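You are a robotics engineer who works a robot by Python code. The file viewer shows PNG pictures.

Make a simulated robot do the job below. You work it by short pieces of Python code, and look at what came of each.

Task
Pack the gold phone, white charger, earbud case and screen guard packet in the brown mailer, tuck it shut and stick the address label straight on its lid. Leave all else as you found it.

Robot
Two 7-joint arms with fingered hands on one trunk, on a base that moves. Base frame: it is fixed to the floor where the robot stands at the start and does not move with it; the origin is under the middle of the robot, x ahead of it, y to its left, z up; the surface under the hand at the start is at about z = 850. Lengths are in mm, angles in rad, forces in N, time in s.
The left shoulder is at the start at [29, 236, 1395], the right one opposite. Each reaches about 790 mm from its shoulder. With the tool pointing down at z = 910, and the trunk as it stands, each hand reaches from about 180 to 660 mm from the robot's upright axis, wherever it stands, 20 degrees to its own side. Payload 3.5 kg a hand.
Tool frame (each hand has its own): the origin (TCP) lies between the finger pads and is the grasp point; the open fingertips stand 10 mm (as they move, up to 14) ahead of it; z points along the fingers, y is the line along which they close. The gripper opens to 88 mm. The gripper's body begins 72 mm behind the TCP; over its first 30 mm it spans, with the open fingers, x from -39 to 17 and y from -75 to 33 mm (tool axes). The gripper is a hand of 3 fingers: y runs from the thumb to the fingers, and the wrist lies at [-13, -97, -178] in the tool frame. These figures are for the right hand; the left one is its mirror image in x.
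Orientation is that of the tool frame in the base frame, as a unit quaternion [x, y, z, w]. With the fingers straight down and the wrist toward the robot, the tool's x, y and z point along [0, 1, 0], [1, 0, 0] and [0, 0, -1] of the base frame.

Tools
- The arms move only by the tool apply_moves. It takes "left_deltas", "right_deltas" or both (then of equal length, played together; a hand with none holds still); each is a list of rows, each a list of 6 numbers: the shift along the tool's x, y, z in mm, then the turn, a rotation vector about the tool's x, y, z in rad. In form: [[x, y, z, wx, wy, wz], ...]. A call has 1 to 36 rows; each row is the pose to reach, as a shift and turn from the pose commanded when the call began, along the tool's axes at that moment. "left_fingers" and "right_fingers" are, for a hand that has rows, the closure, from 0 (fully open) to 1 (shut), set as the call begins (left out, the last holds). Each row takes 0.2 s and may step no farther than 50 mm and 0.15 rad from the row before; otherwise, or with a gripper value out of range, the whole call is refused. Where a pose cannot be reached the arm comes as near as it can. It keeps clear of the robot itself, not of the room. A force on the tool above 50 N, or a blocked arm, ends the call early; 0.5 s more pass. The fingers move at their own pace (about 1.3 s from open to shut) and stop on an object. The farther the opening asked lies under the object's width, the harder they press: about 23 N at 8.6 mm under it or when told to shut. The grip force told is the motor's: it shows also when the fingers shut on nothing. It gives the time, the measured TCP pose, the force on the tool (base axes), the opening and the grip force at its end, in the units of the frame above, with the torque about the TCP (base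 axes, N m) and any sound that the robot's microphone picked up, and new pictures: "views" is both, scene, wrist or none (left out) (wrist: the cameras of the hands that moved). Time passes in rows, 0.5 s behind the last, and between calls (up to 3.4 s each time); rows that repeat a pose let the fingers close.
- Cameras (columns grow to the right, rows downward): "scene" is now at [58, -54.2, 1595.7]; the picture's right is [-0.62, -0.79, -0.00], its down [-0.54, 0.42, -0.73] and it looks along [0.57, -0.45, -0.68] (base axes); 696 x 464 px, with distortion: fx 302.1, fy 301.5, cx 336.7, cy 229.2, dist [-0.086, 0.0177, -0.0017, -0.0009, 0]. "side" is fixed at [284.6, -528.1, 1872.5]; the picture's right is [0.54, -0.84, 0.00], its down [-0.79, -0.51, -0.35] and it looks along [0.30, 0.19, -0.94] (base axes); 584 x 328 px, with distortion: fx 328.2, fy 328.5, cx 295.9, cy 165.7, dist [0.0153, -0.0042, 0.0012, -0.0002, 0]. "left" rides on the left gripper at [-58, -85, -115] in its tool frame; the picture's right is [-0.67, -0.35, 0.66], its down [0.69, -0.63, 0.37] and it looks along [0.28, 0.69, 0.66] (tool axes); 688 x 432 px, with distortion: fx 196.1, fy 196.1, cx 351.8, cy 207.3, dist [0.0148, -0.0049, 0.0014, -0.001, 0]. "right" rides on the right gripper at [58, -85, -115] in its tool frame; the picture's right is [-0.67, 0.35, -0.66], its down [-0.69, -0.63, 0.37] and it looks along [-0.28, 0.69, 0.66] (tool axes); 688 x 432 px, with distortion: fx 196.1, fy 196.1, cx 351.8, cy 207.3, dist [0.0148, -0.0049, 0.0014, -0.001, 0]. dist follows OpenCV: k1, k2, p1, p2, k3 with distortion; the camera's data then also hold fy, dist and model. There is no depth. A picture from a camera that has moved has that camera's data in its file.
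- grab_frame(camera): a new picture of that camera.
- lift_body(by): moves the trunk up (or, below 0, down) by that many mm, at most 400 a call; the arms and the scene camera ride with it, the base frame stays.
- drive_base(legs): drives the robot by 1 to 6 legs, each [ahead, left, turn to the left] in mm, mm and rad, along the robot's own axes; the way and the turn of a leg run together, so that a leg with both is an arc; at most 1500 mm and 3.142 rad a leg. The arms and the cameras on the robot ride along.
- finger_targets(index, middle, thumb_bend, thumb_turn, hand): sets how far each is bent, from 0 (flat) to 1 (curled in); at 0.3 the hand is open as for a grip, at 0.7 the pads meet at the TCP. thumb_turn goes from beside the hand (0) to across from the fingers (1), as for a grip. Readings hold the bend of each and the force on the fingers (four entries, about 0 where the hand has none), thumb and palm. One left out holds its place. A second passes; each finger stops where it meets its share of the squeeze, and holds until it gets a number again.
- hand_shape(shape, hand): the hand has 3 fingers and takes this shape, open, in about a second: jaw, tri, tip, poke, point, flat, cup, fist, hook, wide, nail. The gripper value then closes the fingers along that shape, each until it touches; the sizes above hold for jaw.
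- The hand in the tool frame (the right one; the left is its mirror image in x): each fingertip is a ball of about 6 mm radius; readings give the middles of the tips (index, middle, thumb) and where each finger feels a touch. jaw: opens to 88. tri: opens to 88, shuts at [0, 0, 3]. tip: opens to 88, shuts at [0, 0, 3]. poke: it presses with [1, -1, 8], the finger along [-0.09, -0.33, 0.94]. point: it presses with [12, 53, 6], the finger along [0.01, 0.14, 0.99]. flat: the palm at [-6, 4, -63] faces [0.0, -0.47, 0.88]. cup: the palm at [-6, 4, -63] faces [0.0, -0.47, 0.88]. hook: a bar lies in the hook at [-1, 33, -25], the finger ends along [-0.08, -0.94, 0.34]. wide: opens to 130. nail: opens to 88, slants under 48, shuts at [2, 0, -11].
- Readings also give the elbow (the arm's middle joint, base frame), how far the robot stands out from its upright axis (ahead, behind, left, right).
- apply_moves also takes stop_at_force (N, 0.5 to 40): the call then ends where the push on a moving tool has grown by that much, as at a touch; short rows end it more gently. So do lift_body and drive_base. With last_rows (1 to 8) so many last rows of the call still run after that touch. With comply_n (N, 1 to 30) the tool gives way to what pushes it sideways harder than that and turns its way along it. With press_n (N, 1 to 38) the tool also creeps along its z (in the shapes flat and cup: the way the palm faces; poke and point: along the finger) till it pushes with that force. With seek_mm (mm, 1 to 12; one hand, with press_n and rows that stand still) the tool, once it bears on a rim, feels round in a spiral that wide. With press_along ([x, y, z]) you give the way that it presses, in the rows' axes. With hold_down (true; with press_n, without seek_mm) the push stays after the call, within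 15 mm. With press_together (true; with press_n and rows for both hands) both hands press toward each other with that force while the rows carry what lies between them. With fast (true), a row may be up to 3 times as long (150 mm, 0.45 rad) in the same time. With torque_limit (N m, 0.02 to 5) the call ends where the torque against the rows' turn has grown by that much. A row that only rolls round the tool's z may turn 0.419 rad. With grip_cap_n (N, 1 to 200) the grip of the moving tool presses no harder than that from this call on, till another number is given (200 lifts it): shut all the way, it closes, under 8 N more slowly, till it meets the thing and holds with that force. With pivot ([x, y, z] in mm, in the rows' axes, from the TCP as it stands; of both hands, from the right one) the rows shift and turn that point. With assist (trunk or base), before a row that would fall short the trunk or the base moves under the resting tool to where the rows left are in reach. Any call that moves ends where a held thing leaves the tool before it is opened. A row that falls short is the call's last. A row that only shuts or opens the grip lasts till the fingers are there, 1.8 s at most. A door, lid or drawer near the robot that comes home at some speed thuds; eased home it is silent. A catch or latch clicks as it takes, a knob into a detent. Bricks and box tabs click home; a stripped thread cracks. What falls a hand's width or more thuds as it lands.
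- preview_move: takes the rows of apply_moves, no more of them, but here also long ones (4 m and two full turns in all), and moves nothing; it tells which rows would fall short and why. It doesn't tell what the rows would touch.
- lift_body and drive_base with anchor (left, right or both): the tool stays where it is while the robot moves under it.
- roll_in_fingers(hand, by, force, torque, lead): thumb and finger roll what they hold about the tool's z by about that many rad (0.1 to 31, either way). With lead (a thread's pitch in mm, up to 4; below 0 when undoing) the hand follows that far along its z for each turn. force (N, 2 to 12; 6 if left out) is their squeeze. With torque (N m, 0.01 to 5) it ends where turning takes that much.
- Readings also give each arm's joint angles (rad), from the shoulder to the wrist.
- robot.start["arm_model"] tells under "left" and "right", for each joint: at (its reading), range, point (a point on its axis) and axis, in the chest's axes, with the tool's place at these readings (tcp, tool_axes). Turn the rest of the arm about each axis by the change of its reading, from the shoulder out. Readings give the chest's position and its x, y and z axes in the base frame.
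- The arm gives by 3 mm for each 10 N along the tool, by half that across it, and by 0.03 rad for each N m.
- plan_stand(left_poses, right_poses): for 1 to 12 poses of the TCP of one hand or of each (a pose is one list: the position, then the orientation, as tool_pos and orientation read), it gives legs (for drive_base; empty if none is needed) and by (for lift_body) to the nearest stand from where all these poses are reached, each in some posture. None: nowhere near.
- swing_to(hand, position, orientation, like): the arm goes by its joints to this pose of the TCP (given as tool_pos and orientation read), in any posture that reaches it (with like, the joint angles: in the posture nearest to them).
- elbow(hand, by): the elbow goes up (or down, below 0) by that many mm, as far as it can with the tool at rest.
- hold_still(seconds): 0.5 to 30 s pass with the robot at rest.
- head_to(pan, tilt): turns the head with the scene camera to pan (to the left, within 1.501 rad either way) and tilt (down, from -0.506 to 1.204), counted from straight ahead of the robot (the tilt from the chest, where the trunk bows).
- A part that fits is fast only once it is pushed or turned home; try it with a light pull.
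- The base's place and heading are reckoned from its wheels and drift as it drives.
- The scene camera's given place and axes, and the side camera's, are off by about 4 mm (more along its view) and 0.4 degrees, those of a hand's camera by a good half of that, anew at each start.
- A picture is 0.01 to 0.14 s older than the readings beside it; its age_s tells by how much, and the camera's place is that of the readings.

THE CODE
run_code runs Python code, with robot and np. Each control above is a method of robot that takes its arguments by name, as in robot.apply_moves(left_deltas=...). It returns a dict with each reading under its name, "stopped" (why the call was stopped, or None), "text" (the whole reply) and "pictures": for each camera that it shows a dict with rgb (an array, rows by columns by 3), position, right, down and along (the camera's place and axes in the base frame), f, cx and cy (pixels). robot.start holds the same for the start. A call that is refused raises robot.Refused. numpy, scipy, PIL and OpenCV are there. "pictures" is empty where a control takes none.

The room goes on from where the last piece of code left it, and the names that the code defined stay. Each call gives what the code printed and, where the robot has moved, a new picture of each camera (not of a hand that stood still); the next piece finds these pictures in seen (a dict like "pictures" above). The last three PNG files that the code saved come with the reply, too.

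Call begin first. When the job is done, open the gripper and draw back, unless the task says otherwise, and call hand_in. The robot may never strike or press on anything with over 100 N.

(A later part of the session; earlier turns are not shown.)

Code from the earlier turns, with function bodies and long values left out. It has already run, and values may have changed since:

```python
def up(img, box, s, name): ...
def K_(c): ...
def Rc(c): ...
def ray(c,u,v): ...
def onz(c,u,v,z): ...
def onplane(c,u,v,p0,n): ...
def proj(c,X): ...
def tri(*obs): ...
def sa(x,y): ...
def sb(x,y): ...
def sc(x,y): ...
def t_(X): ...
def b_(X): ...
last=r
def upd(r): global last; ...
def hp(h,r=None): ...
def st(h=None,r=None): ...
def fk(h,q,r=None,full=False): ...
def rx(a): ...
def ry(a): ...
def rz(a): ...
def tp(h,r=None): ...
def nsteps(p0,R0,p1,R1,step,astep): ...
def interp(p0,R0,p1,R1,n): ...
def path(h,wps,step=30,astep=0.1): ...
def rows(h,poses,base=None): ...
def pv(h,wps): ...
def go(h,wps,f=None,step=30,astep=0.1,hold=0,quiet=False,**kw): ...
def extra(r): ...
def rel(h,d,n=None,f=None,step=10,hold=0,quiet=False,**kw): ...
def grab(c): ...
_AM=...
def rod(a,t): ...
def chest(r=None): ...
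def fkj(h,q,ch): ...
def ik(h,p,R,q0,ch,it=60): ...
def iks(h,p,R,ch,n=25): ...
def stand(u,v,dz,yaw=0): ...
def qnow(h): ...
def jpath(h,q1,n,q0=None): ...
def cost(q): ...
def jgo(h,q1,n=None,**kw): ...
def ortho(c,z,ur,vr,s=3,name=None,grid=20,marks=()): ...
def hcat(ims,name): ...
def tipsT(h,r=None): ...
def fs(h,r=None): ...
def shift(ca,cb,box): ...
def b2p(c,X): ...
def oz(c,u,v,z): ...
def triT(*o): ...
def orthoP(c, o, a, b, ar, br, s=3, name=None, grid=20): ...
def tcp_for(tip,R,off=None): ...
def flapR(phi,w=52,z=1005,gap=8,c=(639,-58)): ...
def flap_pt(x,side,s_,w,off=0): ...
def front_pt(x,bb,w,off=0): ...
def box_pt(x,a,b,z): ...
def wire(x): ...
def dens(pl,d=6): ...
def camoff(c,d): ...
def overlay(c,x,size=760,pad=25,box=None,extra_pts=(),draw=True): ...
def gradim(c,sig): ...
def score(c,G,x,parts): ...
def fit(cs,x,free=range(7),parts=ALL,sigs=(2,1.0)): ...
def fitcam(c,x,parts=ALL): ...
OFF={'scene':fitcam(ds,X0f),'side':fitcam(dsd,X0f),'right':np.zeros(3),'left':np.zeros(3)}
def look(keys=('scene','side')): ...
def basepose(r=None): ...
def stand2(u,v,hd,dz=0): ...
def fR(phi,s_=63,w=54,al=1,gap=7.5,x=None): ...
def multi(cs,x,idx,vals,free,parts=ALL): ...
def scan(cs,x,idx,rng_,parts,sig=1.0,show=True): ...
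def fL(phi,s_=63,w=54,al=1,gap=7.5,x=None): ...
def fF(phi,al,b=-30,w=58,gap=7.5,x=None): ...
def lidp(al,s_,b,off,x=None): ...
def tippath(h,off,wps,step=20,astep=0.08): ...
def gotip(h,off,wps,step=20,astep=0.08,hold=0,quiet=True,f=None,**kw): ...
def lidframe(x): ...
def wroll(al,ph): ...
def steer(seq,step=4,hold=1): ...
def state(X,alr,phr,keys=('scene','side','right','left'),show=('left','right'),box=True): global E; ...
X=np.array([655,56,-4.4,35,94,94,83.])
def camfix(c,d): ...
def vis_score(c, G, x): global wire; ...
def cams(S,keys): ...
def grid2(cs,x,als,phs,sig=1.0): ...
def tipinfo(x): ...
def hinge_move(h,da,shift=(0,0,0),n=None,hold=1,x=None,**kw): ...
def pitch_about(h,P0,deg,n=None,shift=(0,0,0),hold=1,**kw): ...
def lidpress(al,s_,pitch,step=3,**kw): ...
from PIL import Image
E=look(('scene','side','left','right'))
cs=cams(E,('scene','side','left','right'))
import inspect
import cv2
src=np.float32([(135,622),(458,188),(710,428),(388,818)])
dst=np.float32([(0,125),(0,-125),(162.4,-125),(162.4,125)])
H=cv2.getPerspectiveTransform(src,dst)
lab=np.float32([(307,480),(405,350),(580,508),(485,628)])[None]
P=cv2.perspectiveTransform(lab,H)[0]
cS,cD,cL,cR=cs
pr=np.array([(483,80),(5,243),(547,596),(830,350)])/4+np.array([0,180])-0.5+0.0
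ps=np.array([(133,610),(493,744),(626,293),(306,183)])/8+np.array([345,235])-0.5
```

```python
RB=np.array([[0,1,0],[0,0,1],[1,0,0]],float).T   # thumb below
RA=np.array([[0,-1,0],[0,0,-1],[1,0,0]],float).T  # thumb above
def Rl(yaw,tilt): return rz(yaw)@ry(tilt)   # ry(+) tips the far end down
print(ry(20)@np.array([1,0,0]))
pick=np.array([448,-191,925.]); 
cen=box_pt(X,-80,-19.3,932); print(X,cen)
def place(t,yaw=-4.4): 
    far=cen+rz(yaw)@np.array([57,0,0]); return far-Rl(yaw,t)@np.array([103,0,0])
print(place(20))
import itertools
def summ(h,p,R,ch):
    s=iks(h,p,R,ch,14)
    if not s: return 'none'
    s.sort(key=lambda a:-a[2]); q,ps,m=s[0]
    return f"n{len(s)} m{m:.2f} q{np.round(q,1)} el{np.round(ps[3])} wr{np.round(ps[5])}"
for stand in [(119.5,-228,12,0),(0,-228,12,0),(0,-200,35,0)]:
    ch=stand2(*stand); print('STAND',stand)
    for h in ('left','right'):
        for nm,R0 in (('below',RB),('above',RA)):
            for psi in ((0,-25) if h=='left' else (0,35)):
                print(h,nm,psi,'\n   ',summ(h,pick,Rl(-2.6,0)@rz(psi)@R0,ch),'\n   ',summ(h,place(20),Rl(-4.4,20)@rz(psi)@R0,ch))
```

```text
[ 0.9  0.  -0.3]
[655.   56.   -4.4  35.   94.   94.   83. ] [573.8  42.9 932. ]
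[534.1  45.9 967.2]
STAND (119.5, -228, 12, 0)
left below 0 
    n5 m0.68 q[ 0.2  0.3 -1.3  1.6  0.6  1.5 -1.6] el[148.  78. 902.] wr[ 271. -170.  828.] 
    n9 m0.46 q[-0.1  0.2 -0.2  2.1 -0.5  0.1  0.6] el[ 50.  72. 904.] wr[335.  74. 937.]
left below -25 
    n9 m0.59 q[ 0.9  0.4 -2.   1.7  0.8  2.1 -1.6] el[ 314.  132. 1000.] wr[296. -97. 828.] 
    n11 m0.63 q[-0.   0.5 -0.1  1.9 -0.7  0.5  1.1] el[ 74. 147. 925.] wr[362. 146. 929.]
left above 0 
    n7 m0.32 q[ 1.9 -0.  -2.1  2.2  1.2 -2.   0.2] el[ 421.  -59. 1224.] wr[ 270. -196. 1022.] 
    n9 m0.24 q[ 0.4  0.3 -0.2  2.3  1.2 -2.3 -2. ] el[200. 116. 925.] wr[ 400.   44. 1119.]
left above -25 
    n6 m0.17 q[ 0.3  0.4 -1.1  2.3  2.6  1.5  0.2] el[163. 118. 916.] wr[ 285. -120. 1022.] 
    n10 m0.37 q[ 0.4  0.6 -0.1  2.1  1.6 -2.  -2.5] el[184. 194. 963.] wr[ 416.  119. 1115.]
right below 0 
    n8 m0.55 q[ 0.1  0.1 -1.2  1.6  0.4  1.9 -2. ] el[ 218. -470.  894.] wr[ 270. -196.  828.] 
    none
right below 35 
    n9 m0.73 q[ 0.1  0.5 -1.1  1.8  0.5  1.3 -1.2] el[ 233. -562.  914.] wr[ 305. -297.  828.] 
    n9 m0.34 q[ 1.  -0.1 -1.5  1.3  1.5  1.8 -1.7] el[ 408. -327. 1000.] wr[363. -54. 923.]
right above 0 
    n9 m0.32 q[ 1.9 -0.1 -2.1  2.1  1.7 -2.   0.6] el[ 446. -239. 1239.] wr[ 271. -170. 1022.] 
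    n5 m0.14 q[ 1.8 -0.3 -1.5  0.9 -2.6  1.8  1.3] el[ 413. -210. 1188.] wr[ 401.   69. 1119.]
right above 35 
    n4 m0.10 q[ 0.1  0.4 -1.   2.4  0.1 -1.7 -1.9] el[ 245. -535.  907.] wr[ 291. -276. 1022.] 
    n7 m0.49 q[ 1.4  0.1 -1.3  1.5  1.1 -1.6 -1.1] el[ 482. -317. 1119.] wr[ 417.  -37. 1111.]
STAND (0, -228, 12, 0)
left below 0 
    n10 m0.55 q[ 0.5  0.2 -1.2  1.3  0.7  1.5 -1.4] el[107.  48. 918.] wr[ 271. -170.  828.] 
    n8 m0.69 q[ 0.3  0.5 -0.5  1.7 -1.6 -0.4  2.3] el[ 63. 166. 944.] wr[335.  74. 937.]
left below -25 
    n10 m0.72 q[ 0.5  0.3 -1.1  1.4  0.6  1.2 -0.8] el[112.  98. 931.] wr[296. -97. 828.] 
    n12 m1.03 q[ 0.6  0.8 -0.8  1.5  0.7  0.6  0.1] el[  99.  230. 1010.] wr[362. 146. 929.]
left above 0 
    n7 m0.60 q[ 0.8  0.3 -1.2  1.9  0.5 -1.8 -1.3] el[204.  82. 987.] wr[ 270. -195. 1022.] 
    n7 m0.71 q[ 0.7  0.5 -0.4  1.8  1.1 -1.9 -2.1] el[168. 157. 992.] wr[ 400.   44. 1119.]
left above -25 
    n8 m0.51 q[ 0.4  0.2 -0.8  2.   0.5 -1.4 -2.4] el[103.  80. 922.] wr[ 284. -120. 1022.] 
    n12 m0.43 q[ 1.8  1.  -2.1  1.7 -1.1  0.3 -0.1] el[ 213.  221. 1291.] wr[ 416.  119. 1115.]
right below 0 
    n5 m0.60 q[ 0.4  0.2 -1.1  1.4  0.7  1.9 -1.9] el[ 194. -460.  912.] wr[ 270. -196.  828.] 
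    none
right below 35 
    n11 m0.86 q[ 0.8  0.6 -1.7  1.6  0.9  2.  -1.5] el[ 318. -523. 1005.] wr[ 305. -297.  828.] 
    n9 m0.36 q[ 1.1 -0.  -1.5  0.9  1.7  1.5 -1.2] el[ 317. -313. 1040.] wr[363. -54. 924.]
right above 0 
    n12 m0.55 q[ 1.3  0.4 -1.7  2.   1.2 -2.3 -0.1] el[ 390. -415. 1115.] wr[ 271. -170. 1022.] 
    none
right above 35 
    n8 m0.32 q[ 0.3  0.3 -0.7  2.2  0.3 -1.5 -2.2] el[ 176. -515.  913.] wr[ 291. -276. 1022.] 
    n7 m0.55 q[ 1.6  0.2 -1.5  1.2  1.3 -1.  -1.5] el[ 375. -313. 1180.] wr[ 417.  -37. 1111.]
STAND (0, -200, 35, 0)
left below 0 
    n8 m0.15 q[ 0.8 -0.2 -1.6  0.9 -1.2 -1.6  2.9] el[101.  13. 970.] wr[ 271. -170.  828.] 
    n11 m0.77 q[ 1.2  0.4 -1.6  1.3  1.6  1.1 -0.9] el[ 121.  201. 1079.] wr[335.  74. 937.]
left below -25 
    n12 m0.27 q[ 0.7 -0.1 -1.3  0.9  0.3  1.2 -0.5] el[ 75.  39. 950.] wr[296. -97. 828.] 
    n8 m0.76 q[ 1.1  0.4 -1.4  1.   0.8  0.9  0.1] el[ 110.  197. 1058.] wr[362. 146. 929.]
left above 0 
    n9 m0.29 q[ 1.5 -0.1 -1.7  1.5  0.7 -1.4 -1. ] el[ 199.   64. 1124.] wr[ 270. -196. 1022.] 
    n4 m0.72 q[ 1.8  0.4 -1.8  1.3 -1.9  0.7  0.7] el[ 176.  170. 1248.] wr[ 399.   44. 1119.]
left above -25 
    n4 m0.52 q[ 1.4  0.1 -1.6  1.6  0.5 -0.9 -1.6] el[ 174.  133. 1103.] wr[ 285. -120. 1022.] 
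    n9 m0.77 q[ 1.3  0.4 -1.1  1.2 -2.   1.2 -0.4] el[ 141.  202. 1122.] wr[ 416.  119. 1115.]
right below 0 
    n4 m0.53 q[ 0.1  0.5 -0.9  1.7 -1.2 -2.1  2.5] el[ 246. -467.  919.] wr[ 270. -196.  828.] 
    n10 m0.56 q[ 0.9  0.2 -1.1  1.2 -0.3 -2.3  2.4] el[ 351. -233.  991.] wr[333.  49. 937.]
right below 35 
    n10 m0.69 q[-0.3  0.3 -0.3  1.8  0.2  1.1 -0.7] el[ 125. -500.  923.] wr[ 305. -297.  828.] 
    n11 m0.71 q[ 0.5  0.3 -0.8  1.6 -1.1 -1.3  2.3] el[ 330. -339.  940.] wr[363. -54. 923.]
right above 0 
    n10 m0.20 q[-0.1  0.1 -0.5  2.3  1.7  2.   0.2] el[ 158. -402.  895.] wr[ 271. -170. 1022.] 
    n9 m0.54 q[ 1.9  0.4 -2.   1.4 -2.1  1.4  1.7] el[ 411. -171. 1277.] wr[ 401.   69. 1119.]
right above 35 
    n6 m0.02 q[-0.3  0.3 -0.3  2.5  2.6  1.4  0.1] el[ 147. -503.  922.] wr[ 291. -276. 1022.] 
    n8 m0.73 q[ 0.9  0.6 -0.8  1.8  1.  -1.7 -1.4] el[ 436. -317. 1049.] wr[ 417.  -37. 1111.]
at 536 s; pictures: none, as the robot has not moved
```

```python
print(qnow('right'),qnow('left'),tp('right'))
res=[]
for su in (120,60,0,-50):
  for hd in (12,22):
    ch=stand2(su,-228,hd)
    for psi in (15,30,45):
        seeds=[[1.4,0.1,-1.3,1.5,1.1,-1.6,-1.1],[1.3,0.6,-1.3,1.5,1.1,-1.6,-1.1]]
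        q,e,ps=ik('right',place(20),Rl(-4.4,20)@rz(psi)@RA,seeds[0],ch,120)
        rg=_AM['right']['rg']; mg=lambda q:np.minimum(q-rg[:,0],rg[:,1]-q).min()
        q1=q.copy(); ms=[mg(q)];es=[e]
        for k in range(1,9):
            s=k/8; q1,e1,ps1=ik('right',place(20)*(1-s)+pick*s+[0,0,40*np.sin(np.pi*s)],Rl(-4.4*(1-s)-2.6*s,20*(1-s))@rz(psi)@RA,q1,ch,60); ms.append(mg(q1)); es.append(e1)
        q2,e2,ps2=ik('right',pick-[60,0,0],Rl(-2.6,0)@rz(psi)@RA,q1,ch,60)
        print(su,hd,psi,f"e{max(es):.1f} m{min(ms):.2f} m2 {mg(q2):.2f} e2 {e2:.1f}",np.round(q,1),np.round(ps[3]),np.round(q1,1),np.round(ps1[3]))
```

```text
[ 1.2  1.  -0.8  1.8  2.2 -1.1 -0.2] [ 1.   1.2 -0.8  2.2  1.6 -1.6  1.4] (array([ 612.2, -197.6, 1111. ]), array([[-1. , -0. , -0. ],
       [-0. ,  0.9,  0.3],
       [ 0. ,  0.3, -0.9]]))
120 12 15 e0.3 m0.14 m2 0.02 e2 0.2 [ 1.5 -0.1 -1.3  1.3  1.3 -1.9 -0.8] [ 449. -261. 1128.] [ 1.4  0.3 -1.9  2.3  1.5 -2.7  0.4] [ 499. -371. 1108.]
120 12 30 e0.0 m0.12 m2 0.09 e2 0.4 [ 1.4  0.  -1.3  1.5  1.1 -1.6 -1.1] [ 475. -303. 1120.] [ 1.1  0.5 -1.8  2.4  0.8 -2.3 -0.4] [ 491. -456. 1066.]
120 12 45 e0.2 m0.05 m2 0.00 e2 0.4 [ 1.4  0.2 -1.3  1.6  1.  -1.4 -1.3] [ 492. -344. 1113.] [ 1.   0.7 -1.7  2.5  0.4 -1.8 -1. ] [ 477. -531. 1063.]
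120 22 15 e0.1 m0.17 m2 0.17 e2 0.0 [ 1.4  0.1 -1.3  1.5  1.3 -2.  -0.6] [ 491. -250. 1122.] [ 1.6  0.2 -2.1  2.3  1.7 -2.7  0.8] [ 518. -273. 1159.]
120 22 30 e0.0 m0.04 m2 0.01 e2 0.0 [ 1.4  0.2 -1.3  1.7  1.2 -1.8 -0.9] [ 515. -290. 1117.] [ 1.1  0.6 -1.8  2.5  1.  -2.6 -0.1] [ 523. -418. 1056.]
120 22 45 e0.4 m0.00 m2 0.00 e2 1.7 [ 1.3  0.4 -1.3  1.8  1.  -1.5 -1.2] [ 532. -333. 1112.] [ 1.9  0.1 -2.5  2.5  0.9 -2.2  0.5] [ 488. -224. 1232.]
60 12 15 e0.1 m0.30 m2 0.00 e2 0.1 [ 1.5 -0.1 -1.3  1.1  1.2 -1.7 -1.1] [ 395. -264. 1137.] [ 1.2  0.5 -1.7  2.2  1.  -2.4 -0.2] [ 439. -442. 1083.]
60 12 30 e0.0 m0.20 m2 0.12 e2 0.2 [ 1.4  0.1 -1.3  1.3  1.1 -1.5 -1.3] [ 421. -310. 1127.] [ 1.1  0.6 -1.7  2.3  0.6 -2.  -0.7] [ 431. -502. 1077.]
60 12 45 e0.0 m0.15 m2 0.05 e2 0.2 [ 1.4  0.2 -1.3  1.4  1.1 -1.2 -1.6] [ 437. -350. 1121.] [ 1.   0.8 -1.6  2.4  0.4 -1.5 -1.2] [ 408. -566. 1073.]
60 22 15 e0.0 m0.20 m2 0.00 e2 0.1 [ 1.4  0.1 -1.2  1.3  1.3 -1.9 -0.9] [ 442. -262. 1129.] [ 1.2  0.6 -1.7  2.3  1.2 -2.6  0.1] [ 477. -408. 1086.]
60 22 30 e0.2 m0.09 m2 0.04 e2 0.3 [ 1.4  0.3 -1.3  1.5  1.2 -1.6 -1.1] [ 465. -305. 1124.] [ 1.   0.8 -1.7  2.4  0.7 -2.2 -0.5] [ 468. -476. 1074.]
60 22 45 e0.0 m0.04 m2 0.00 e2 0.5 [ 1.3  0.4 -1.3  1.6  1.1 -1.3 -1.4] [ 479. -346. 1120.] [ 0.9  1.  -1.6  2.5  0.3 -1.6 -1.1] [ 448. -546. 1079.]
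0 12 15 e0.2 m0.29 m2 0.30 e2 0.2 [ 1.5 -0.1 -1.2  0.8  1.2 -1.5 -1.3] [ 330. -255. 1147.] [ 1.2  0.6 -1.6  2.1  0.8 -2.1 -0.6] [ 380. -475. 1088.]
0 12 30 e0.0 m0.32 m2 0.20 e2 0.2 [ 1.5  0.1 -1.2  1.1  1.1 -1.3 -1.5] [ 361. -305. 1135.] [ 1.1  0.7 -1.5  2.2  0.5 -1.7 -1. ] [ 368. -530. 1084.]
0 12 45 e0.3 m0.29 m2 0.15 e2 0.2 [ 1.4  0.2 -1.2  1.2  1.2 -1.1 -1.8] [ 378. -345. 1129.] [ 1.   0.9 -1.4  2.2  0.4 -1.3 -1.4] [ 345. -580. 1081.]
0 22 15 e0.0 m0.28 m2 0.20 e2 0.5 [ 1.4  0.2 -1.2  1.1  1.2 -1.7 -1.1] [ 386. -264. 1138.] [ 1.1  0.7 -1.6  2.2  0.9 -2.2 -0.4] [ 417. -456. 1088.]
0 22 30 e0.0 m0.19 m2 0.09 e2 0.2 [ 1.4  0.3 -1.2  1.4  1.1 -1.4 -1.3] [ 409. -310. 1131.] [ 1.   0.9 -1.5  2.3  0.5 -1.8 -0.8] [ 405. -514. 1088.]
0 22 45 e0.0 m0.16 m2 0.04 e2 0.2 [ 1.3  0.4 -1.2  1.5  1.1 -1.2 -1.6] [ 422. -350. 1128.] [ 0.9  1.  -1.4  2.4  0.3 -1.4 -1.3] [ 383. -570. 1093.]
-50 12 15 e0.3 m0.12 m2 0.38 e2 0.1 [ 1.6 -0.3 -1.2  0.3  1.2 -1.2 -1.7] [ 244. -215. 1162.] [ 1.2  0.6 -1.5  2.   0.7 -1.8 -0.8] [ 330. -489. 1091.]
-50 12 30 e0.4 m0.41 m2 0.29 e2 0.1 [ 1.5  0.  -1.2  0.8  1.2 -1.2 -1.8] [ 303. -288. 1143.] [ 1.1  0.8 -1.4  2.1  0.5 -1.5 -1.2] [ 317. -539. 1090.]
-50 12 45 e0.1 m0.43 m2 0.27 e2 0.1 [ 1.4  0.1 -1.2  1.   1.3 -1.  -2.1] [ 323. -327. 1136.] [ 1.   0.9 -1.3  2.1  0.4 -1.1 -1.6] [ 298. -581. 1087.]
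-50 22 15 e0.2 m0.38 m2 0.26 e2 0.2 [ 1.5  0.1 -1.2  0.9  1.2 -1.5 -1.3] [ 333. -256. 1145.] [ 1.1  0.8 -1.5  2.1  0.8 -2.  -0.6] [ 367. -477. 1096.]
-50 22 30 e0.1 m0.30 m2 0.17 e2 0.2 [ 1.4  0.3 -1.2  1.2  1.2 -1.3 -1.5] [ 358. -304. 1137.] [ 1.   0.9 -1.4  2.2  0.5 -1.6 -1. ] [ 353. -530. 1097.]
-50 22 45 e0.0 m0.29 m2 0.14 e2 0.2 [ 1.4  0.4 -1.2  1.3  1.2 -1.  -1.8] [ 372. -343. 1135.] [ 0.8  1.1 -1.3  2.2  0.4 -1.2 -1.4] [ 332. -577. 1101.]
at 536 s; pictures: none, as the robot has not moved
```

```python
r=upd(robot.hand_shape(shape='jaw',hand='right')); print(r['stopped'])
b,hd=basepose(); d=rz(-hd)@(np.array([10,-228,0])-b); print(d)
r=upd(robot.drive_base(legs=[[float(d[0]),float(d[1]),0.0]])); print(r['stopped'], basepose()); extra(r)
st('left'); st('right'); print(t_(last['left_elbow']), t_(last['right_elbow']))
```

```text
None
[-107.    23.3    0. ]
None (array([   6.8, -233.7,    0. ]), np.float64(12.208844442812381))
  >> stops so far: 1
left T [ 399.7   55.8 1027.7] y [0.991, -0.073, -0.11] z [-0.109, 0.008, -0.994] F [ 0.  -0.3 -0.4] w 80.5 gf 0.0 elb [ 132.3  287.9 1176.7] q [1.049, 1.232, -0.806, 2.21, 1.623, -1.627, 1.389]
right T [ 503.5 -197.9 1112. ] y [-0.016, 0.94, 0.341] z [-0.008, 0.341, -0.94] F [-0.1 -0.1  0. ] w 81.8 gf 0.1 elb [ 377.6 -593.1 1176.4] q [1.204, 1.019, -0.803, 1.765, 2.241, -1.091, -0.236]
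[ 132.3  287.9 1176.7] [ 377.6 -593.1 1176.4]
at 538 s; pictures: scene, right, left, side
```

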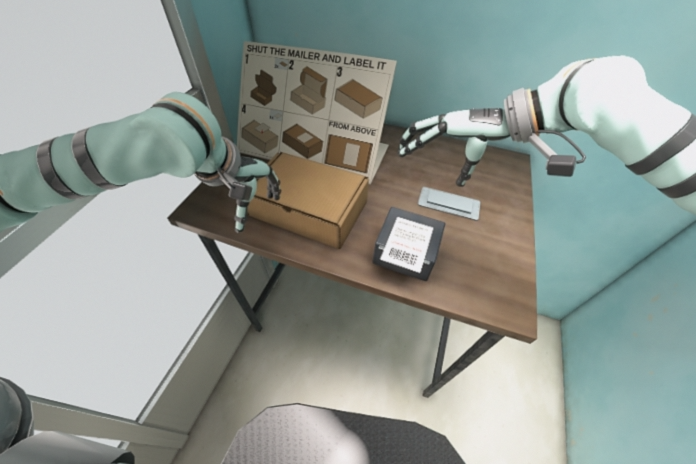

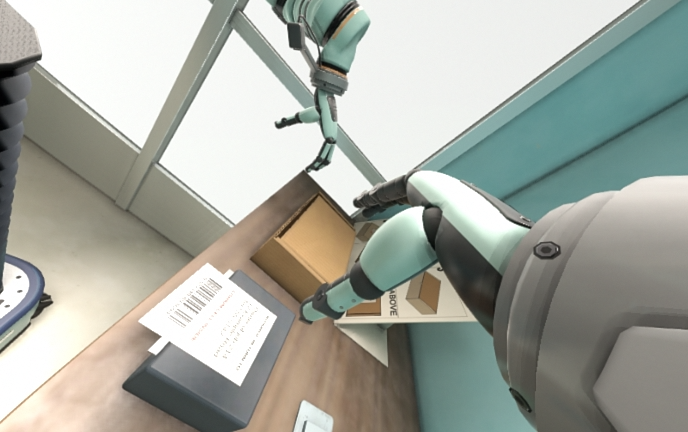

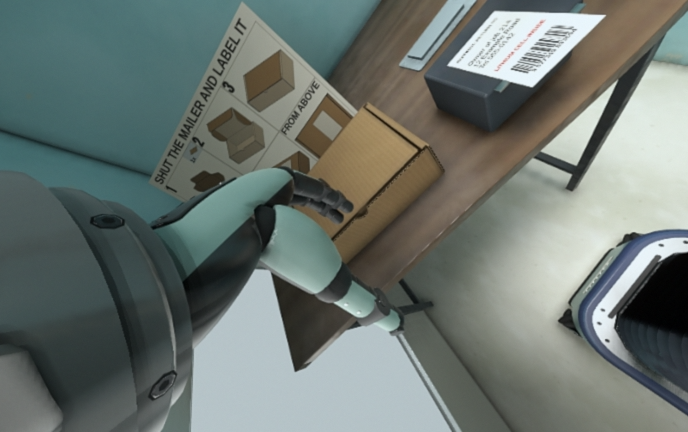

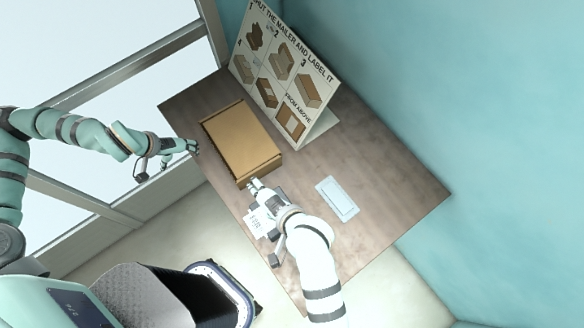

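```python
PSI=30
Rp=Rl(-2.6,0)@rz(PSI)@RA
ch=chest()
qa,e,ps=ik('right',np.array([430,-195,1050.]),Rp,[1.1,0.7,-1.3,2.1,0.7,-1.7,-1.0],ch,100); print(np.round(qa,2),e,np.round(ps[3]),np.round(ps[5]))
q0=qnow('right')
for k in range(0,11):
    q=q0+(qa-q0)*k/10; p,R,ps,J=fkj('right',q,ch); print(np.round(p),np.round(R[:,2],2),'el',np.round(ps[3]),'wr',np.round(ps[5]))
```

```text
[ 1.2  0.8 -1.2  2.5  1.1 -2.1 -0.9] 0.003250761090927765 [ 391. -523. 1116.] [ 266. -266. 1147.]
[ 501. -195. 1113.] [-0.   0.3 -0.9] el [ 379. -588. 1177.] wr [ 517. -346. 1247.]
[ 485. -199. 1074.] [ 0.1  0.2 -1. ] el [ 381. -582. 1171.] wr [ 496. -326. 1232.]
[ 474. -205. 1043.] [ 0.3  0.1 -1. ] el [ 383. -575. 1165.] wr [ 474. -308. 1218.]
[ 467. -212. 1019.] [ 0.4  0.  -0.9] el [ 385. -569. 1158.] wr [ 450. -293. 1205.]
[ 464. -218. 1003.] [ 0.6  0.  -0.8] el [ 387. -562. 1152.] wr [ 425. -280. 1192.]
[ 462. -220.  995.] [ 0.7  0.  -0.7] el [ 388. -556. 1146.] wr [ 399. -271. 1181.]
[ 460. -220.  994.] [ 0.8  0.1 -0.6] el [ 389. -549. 1140.] wr [ 372. -264. 1171.]
[ 457. -216. 1000.] [ 0.9  0.2 -0.4] el [ 390. -543. 1134.] wr [ 345. -260. 1163.]
[ 452. -210. 1011.] [ 0.9  0.3 -0.3] el [ 391. -536. 1128.] wr [ 318. -259. 1156.]
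[ 443. -202. 1028.] [ 0.9  0.4 -0.1] el [ 391. -529. 1122.] wr [ 292. -261. 1151.]
[ 430. -195. 1050.] [0.9 0.5 0. ] el [ 391. -523. 1116.] wr [ 266. -266. 1147.]
at 538 s; pictures: none, as the robot has not moved
```

```python
r=rel('right',[0,0,30],n=3,f=0.62,hold=3,quiet=True); fs('right')
ch=chest()
qa,e,ps=ik('right',np.array([480,-175,1080.]),Rp,[1.3,0.8,-1.2,2.1,1.1,-1.7,-0.9],ch,100); print(np.round(qa,2),e)
q0=qnow('right'); zs=[]
for k in range(0,11):
    q=q0+(qa-q0)*k/10; p,R,ps,J=fkj('right',q,ch); zs.append(np.round(p))
print(np.array(zs))
if min(z[2] for z in zs)>1000 and e<1:
    r=jgo('right',qa,n=30,stop_at_force=10) if False else jgo('right',qa,n=30)
    fs('right')
```

```text
tips [[498.4, -176.7, 1145.9], [513.2, -176.6, 1145.8], [504.1, -219.7, 1131.1]] ff [0.1, 0.0, 0.1, 0.1, 0.1, 0.1] w 33.4 gf 0.0 F [-0.4  0.2  0.2] M [0.02, -0.0, -0.01]
[ 1.4  0.8 -1.3  2.3  1.1 -1.8 -1. ] 0.1533350717251992
[[ 501. -197. 1142.]
 [ 495. -198. 1111.]
 [ 492. -201. 1084.]
 [ 492. -204. 1065.]
 [ 494. -207. 1051.]
 [ 496. -207. 1044.]
 [ 498. -206. 1042.]
 [ 498. -201. 1046.]
 [ 496. -194. 1054.]
 [ 490. -185. 1065.]
 [ 480. -175. 1080.]]
right T [ 482.6 -176.  1078.5] y [-0.006, 0.001, -1.0] z [0.888, 0.459, -0.005] F [ 0.3 -0.3 -1.2] w 34.1 gf 0.1 elb [ 409.2 -517.8 1196.3] q [1.433, 0.827, -1.309, 2.323, 1.107, -1.808, -0.988]
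  >> right joints allow a turn about the tool's z of: [3.316, -1.745]
  >> stops so far: 1
  tips [[488.0, -179.3, 1055.6], [481.0, -166.4, 1056.4], [485.3, -175.3, 1101.2]] ff [0.1, 0.1, 0.0, 0.0, 0.2, 0.0] w 34.1 gf 0.1 F [ 0.3 -0.3 -1.2] M [0.0, 0.0, 0.0]
at 548 s; pictures: scene, right, side
```

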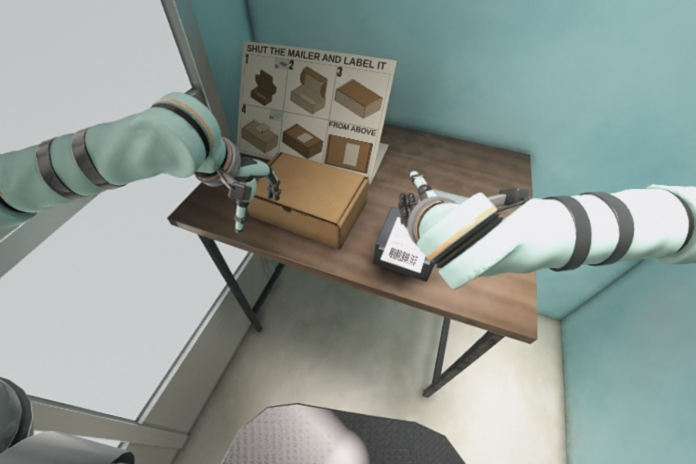

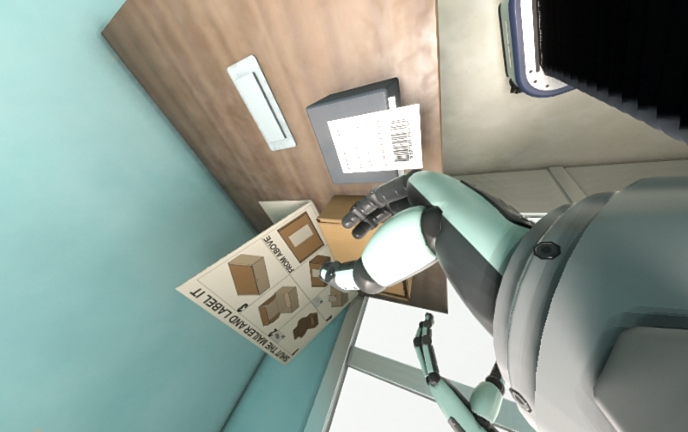

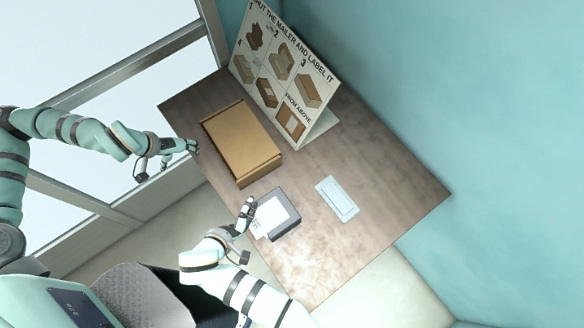

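```python
A1=look(('right','left'))
print(pv('right',[((440,-185,1010),Rp),((405,-195,980),Rp),((400,-200,930),Rp)]))
r=go('right',[((440,-185,1010),Rp)],step=15,hold=2)
A2=look(('right',))
Image.fromarray(A2['right']['rgb']).resize((1376,864),Image.LANCZOS).save('r.png')
```

```text
every row is in reach
right fingertips at the last pose, as now bent (base frame): [[313.0, -327.0, 906.0], [312.0, -314.0, 907.0], [313.0, -322.0, 952.0]]
right T [ 439.  -185.1 1010.3] y [0.006, 0.007, -1.0] z [0.888, 0.46, 0.008] F [-0.6  0.1  0.3] w 34.1 gf 0.0 elb [ 399.9 -513.4 1138.2] q [1.272, 0.738, -1.459, 2.391, 0.894, -1.948, -0.827]
  >> right joints allow a turn about the tool's z of: [3.142, -1.571]
  >> stops so far: 1
at 550 s; pictures: scene, right, side, r.png
```

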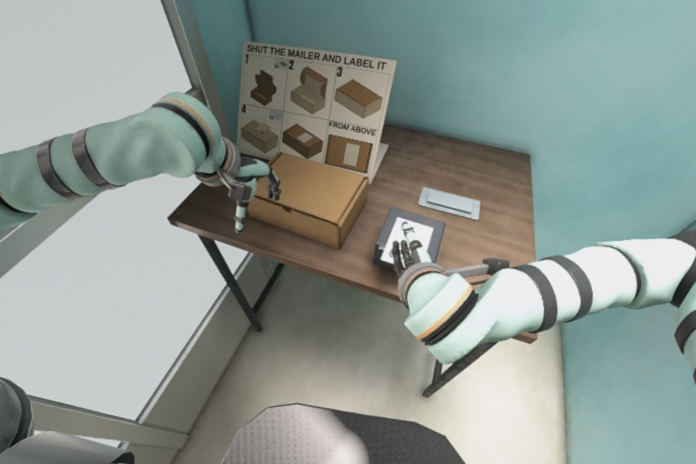

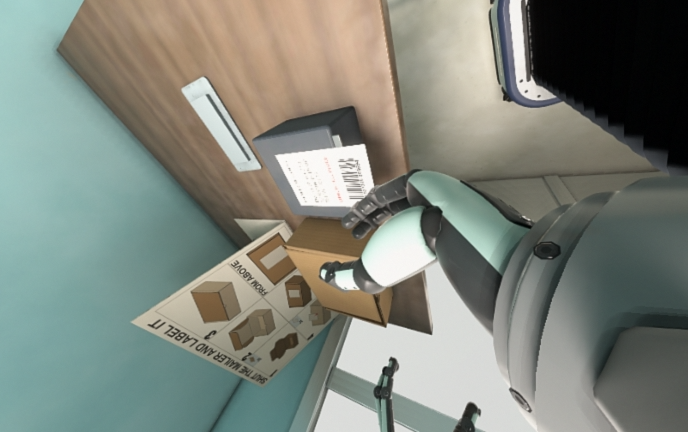

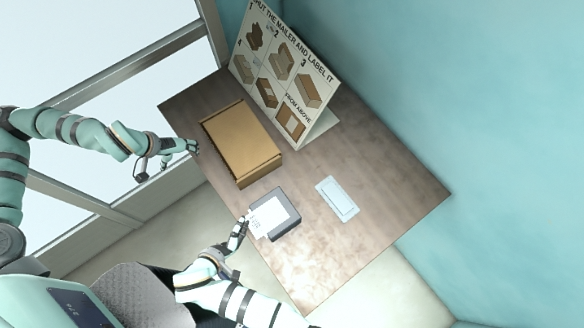

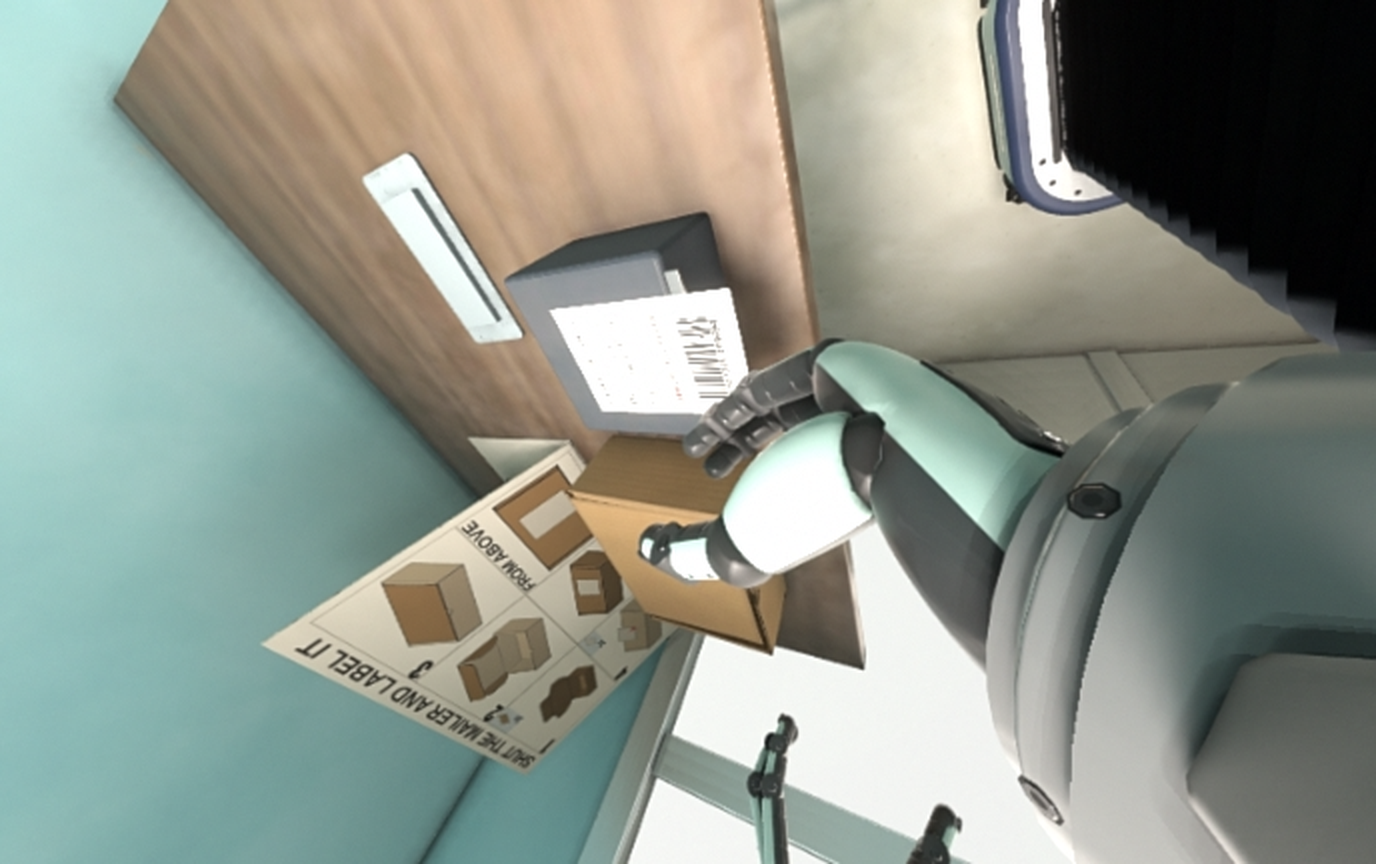

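```python
r=go('right',[((408,-195,985),Rp),((400,-200,935),Rp)],step=15,hold=2)
A3=look(('right','left'))
from scipy.optimize import least_squares
from scipy.ndimage import map_coordinates
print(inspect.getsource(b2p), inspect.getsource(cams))
Image.fromarray(A3['right']['rgb']).resize((1376,864),Image.LANCZOS).save('r.png')
up(A3['left']['rgb'],(420,0,688,160),4,'l.png')
```

```text
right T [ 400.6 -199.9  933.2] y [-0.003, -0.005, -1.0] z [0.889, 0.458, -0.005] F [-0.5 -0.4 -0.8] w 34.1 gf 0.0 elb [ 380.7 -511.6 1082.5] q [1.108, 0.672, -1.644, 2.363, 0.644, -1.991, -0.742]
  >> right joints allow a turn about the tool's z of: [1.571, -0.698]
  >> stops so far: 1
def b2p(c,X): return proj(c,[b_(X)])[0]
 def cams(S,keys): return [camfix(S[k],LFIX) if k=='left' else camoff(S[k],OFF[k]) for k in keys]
at 552 s; pictures: scene, right, side, r.png, l.png
```

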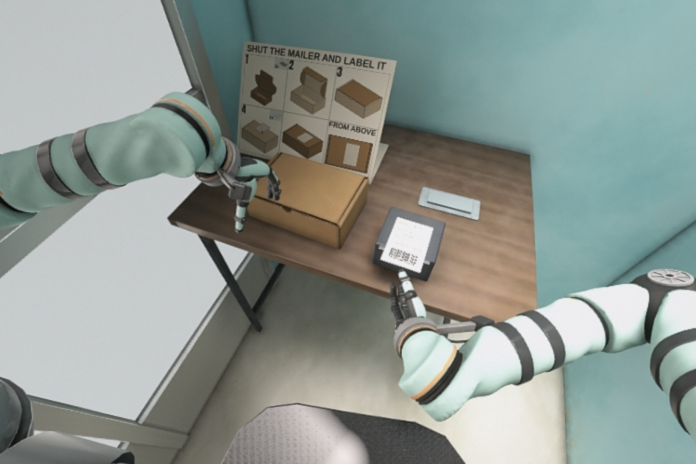

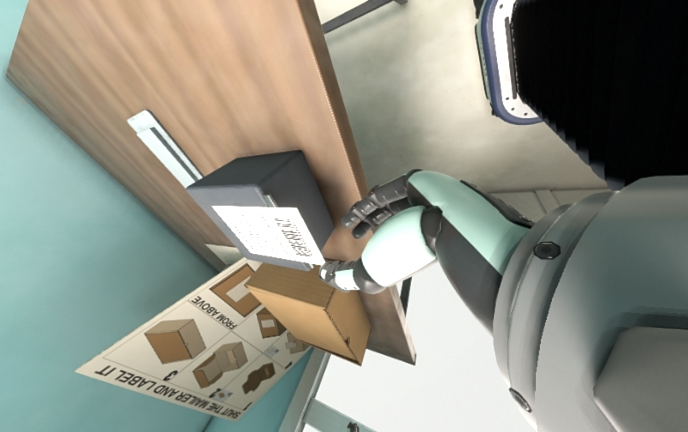

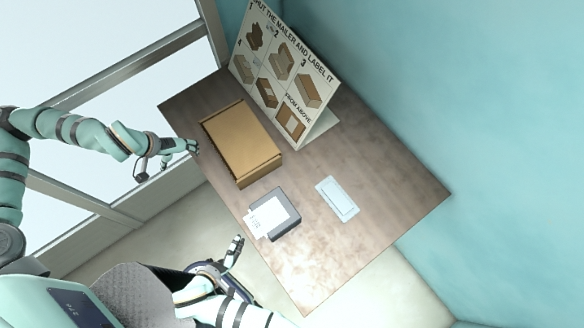

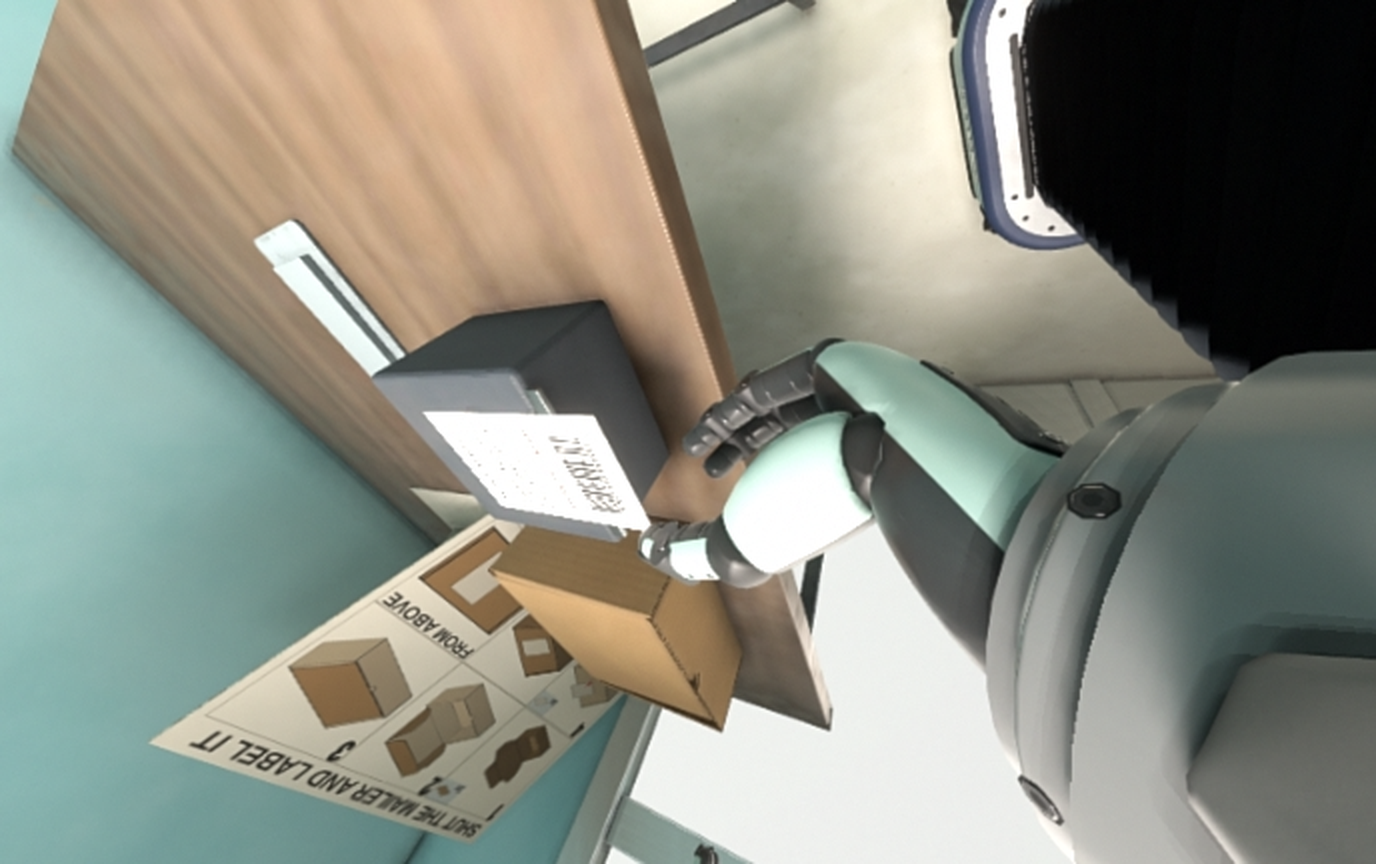

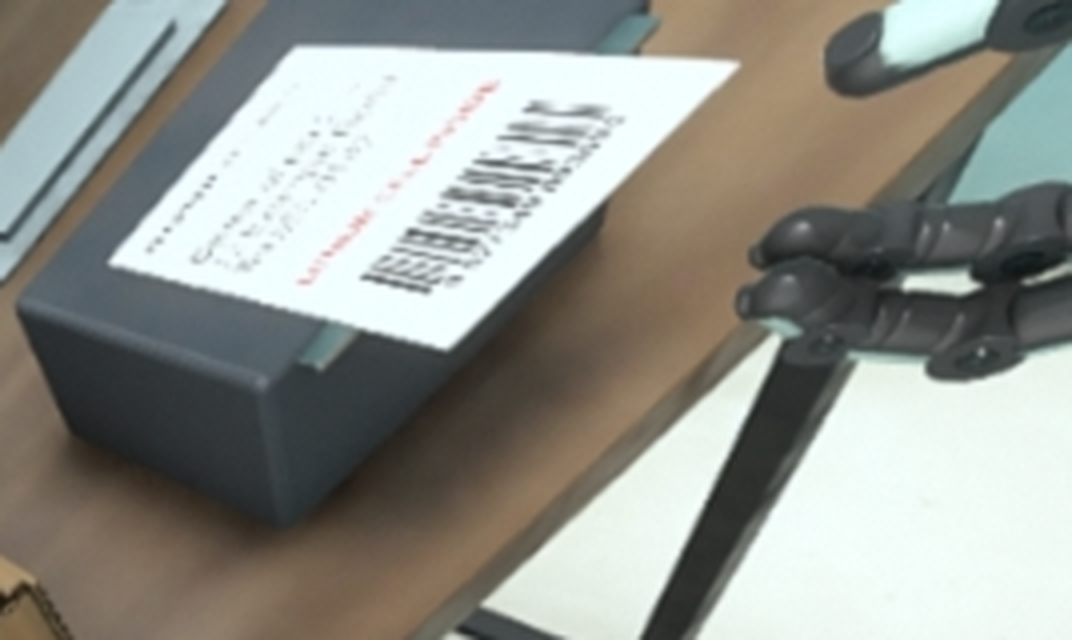

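```python
def lab_xyz(P,a,b):
    # P=[u,v,z of near-edge middle, yaw, tilt(far end down), roll, L, W, curvature]; a in 0..1 along, b in -.5...5 across (left +)
    Rr=rz(P[3])@ry(P[4])@rx(P[5]); a=np.asarray(a,float); b=np.asarray(b,float)
    s=a*P[6]; k=P[8]*1e-3 if len(P)>8 else 0
    if abs(k)<1e-9: x=s; z=0*s
    else: x=np.sin(k*s)/k; z=-(1-np.cos(k*s))/k
    return np.array(P[:3])+np.stack([x,b*P[7]+0*s,z],-1)@Rr.T
def pj(c,Xs): return np.array(proj(c,[b_(x) for x in Xs]))
def lab_samples(n=14):
    t=np.linspace(0.06,0.94,n); o=np.ones(n)
    return [(0*o,t-.5),(o,t-.5),(t,.5*o),(t,-.5*o)]
def lab_meas(c,P,rad=4,thr=185,con=25):
    g=c['rgb'].astype(float).min(2); out=[]
    cc=pj(c,lab_xyz(P,[.5],[0]))[0]
    for ei,(a,b) in enumerate(lab_samples()):
        px=pj(c,lab_xyz(P,a,b)); tg=np.gradient(px,axis=0); tg/=np.linalg.norm(tg,axis=1)[:,None]
        nr=np.c_[tg[:,1],-tg[:,0]]; nr*=np.sign(((px-cc)*nr).sum(1))[:,None]
        ts=np.arange(-rad-2,rad+2.01,.25)
        for i in range(len(a)):
            prof=np.mean([map_coordinates(g,[px[i,1]+ts*nr[i,1]+d*tg[i,1],px[i,0]+ts*nr[i,0]+d*tg[i,0]],order=1,cval=0) for d in (-1,0,1)],0)
            d=prof[:-4]-prof[4:]; tt=ts[2:-2]; m=abs(tt)<=rad; j=np.argmax(np.where(m,d,-1e9))
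            if d[j]<con*.6 or j<6 or j>len(d)-7: continue
            hi=prof[j+2-7 if j+2-7>=0 else 0]; lo=prof[min(j+2+7,len(prof)-1)]
            if hi<thr or hi-lo<con: continue
            w=np.clip(d[j-4:j+5],0,None); t0=(w*tt[j-4:j+5]).sum()/w.sum()
            out.append((a[i],b[i],*(px[i]+t0*nr[i]),*nr[i]))
    return np.array(out)
def lab_fit(cs,P,free,rads=(5,3,2,2),thr=185,con=25):
    P=np.array(P,float); free=list(free)
    for rad in rads:
        ms=[lab_meas(c,P,rad,thr,con) for c in cs]
        def res(x):
            Q=P.copy(); Q[free]=x
            return np.concatenate([((pj(c,lab_xyz(Q,m[:,0],m[:,1]))-m[:,2:4])*m[:,4:6]).sum(1) for c,m in zip(cs,ms) if len(m)])
        s=least_squares(res,P[free],loss='cauchy',f_scale=.4); P[free]=s.x
    print('n',[len(m) for m in ms],'med',np.round(np.median(abs(s.fun)),2),np.round(P,2).tolist()); return P
def lab_draw(c,P,size=520,pad=25):
    t=np.linspace(0,1,12); o=np.ones(12)
    px=np.vstack([pj(c,lab_xyz(P,a,b)) for a,b in [(0*o,t-.5),(o,t-.5),(t,.5*o),(t,-.5*o)]])
    x0,y0=np.maximum(px.min(0)-pad,0).astype(int); x1,y1=(px.max(0)+pad).astype(int)
    im=c['rgb'][y0:y1,x0:x1]; s=size/max(im.shape[:2]); im=cv2.resize(im,None,fx=s,fy=s,interpolation=cv2.INTER_CUBIC)
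    for p in px: cv2.circle(im,(int((p[0]-x0+.5)*s),int((p[1]-y0+.5)*s)),2,(255,0,0),-1)
    return im
LP=[436.7,-190.3,925,-2.6,0,0,114,76,0]
crs=[cams(A,('right',))[0] for A in (A1,A2,A3)]
print(OFF)
LP=lab_fit(crs,LP,[0,1,2,3,6,7])
LP2=lab_fit(crs,LP,[0,1,2,3,4,5,6,7,8])
cl=cams(A3,('left',))[0]
lab_fit([cl],LP,[0,1,3]); lab_fit([cl],LP,[0,1,2,3,4,5])
hcat([lab_draw(c,LP) for c in crs]+[lab_draw(cl,LP)],'lab.png')
```

```text
{'scene': array([-0.4,  0.2, -1.8]), 'side': array([-1.1, -2.7,  7.5]), 'right': array([0., 0., 0.]), 'left': array([0., 0., 0.])}
n [56, 48, 55] med 0.24 [438.29, -192.07, 927.42, -2.51, 0.0, 0.0, 114.65, 76.65, 0.0]
n [55, 48, 55] med 0.23 [438.5, -192.3, 927.03, -2.48, -0.39, 0.59, 113.84, 76.16, 0.0]
n [56] med 0.5 [438.09, -190.58, 927.42, -2.18, 0.0, 0.0, 114.65, 76.65, 0.0]
n [56] med 0.05 [439.83, -192.72, 924.29, -2.08, 0.12, 0.76, 114.65, 76.65, 0.0]
Traceback (most recent call last):
  File "code105", line 51, in <module>
    hcat([lab_draw(c,LP) for c in crs]+[lab_draw(cl,LP)],'lab.png')
    ~~~~^^^^^^^^^^^^^^^^^^^^^^^^^^^^^^^^^^^^^^^^^^^^^^^^^^^^^^^^^^^
  File "code12", line 20, in hcat
    def hcat(ims,name): Image.fromarray(np.hstack(ims)).save(name)
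                                        ~~~~~~~~~^^^^^
ValueError: all the input array dimensions except for the concatenation axis must match exactly, but along dimension 0, the array at index 0 has size 428 and the array at index 1 has size 382
at 552 s; pictures: none, as the robot has not moved
```

```python
def hcat2(ims,name):
    H=max(i.shape[0] for i in ims); Image.fromarray(np.hstack([np.pad(np.asarray(i),((0,H-i.shape[0]),(0,4),(0,0))) for i in ims])).save(name)
a=ortho(crs[0],926,(420,500),(-260,-120),5,'o1.png',grid=10)
b=ortho(crs[1],926,(420,500),(-260,-120),5,'o2.png',grid=10)
c=ortho(cl,924.5,(420,500),(-260,-120),5,'o3.png',grid=10)
```

```text
at 552 s; pictures: o1.png, o2.png, o3.png
```

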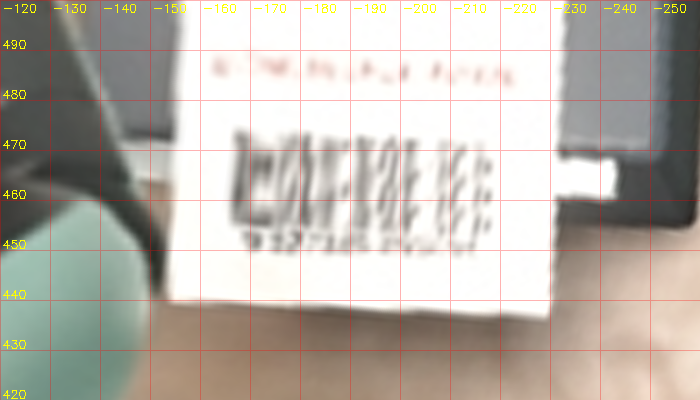

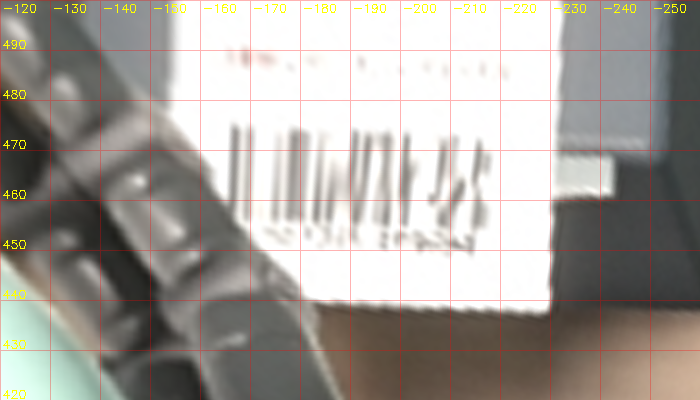

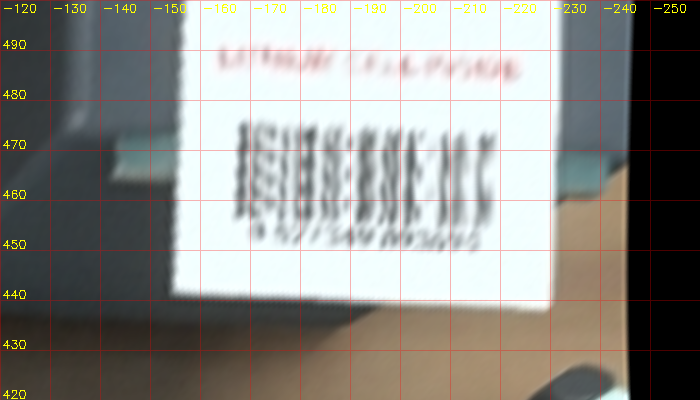

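```python
Rp=Rl(-2.4,0)@rz(PSI)@RA
G=np.array([447.5,-194.0,926.3])
r=go('right',[(G-[25,0,0],Rp,10),(G,Rp,5)],hold=2,stop_at_force=4); fs('right')
A4=look(('right','left'))
up(A4['right']['rgb'],(220,150,440,320),5,'r.png')
up(A4['left']['rgb'],(420,0,688,160),4,'l.png')
```

```text
right T [ 447.8 -194.8  927.1] y [-0.002, -0.002, -1.0] z [0.884, 0.468, -0.003] F [-0.2 -0.1 -0.7] w 34.1 gf 0.0 elb [ 391.9 -520.  1111.6] q [1.196, 0.728, -1.66, 2.243, 0.583, -1.726, -0.843]
  >> right joints allow a turn about the tool's z of: [2.967, -3.491]
  >> stops so far: 1
  tips [[453.3, -198.1, 904.2], [446.2, -185.2, 905.0], [450.4, -194.0, 949.8]] ff [0.0, 0.1, 0.1, 0.0, 0.0, 0.0] w 34.1 gf 0.0 F [-0.2 -0.1 -0.7] M [-0.01, -0.01, 0.03]
at 555 s; pictures: scene, right, side, r.png, l.png
```

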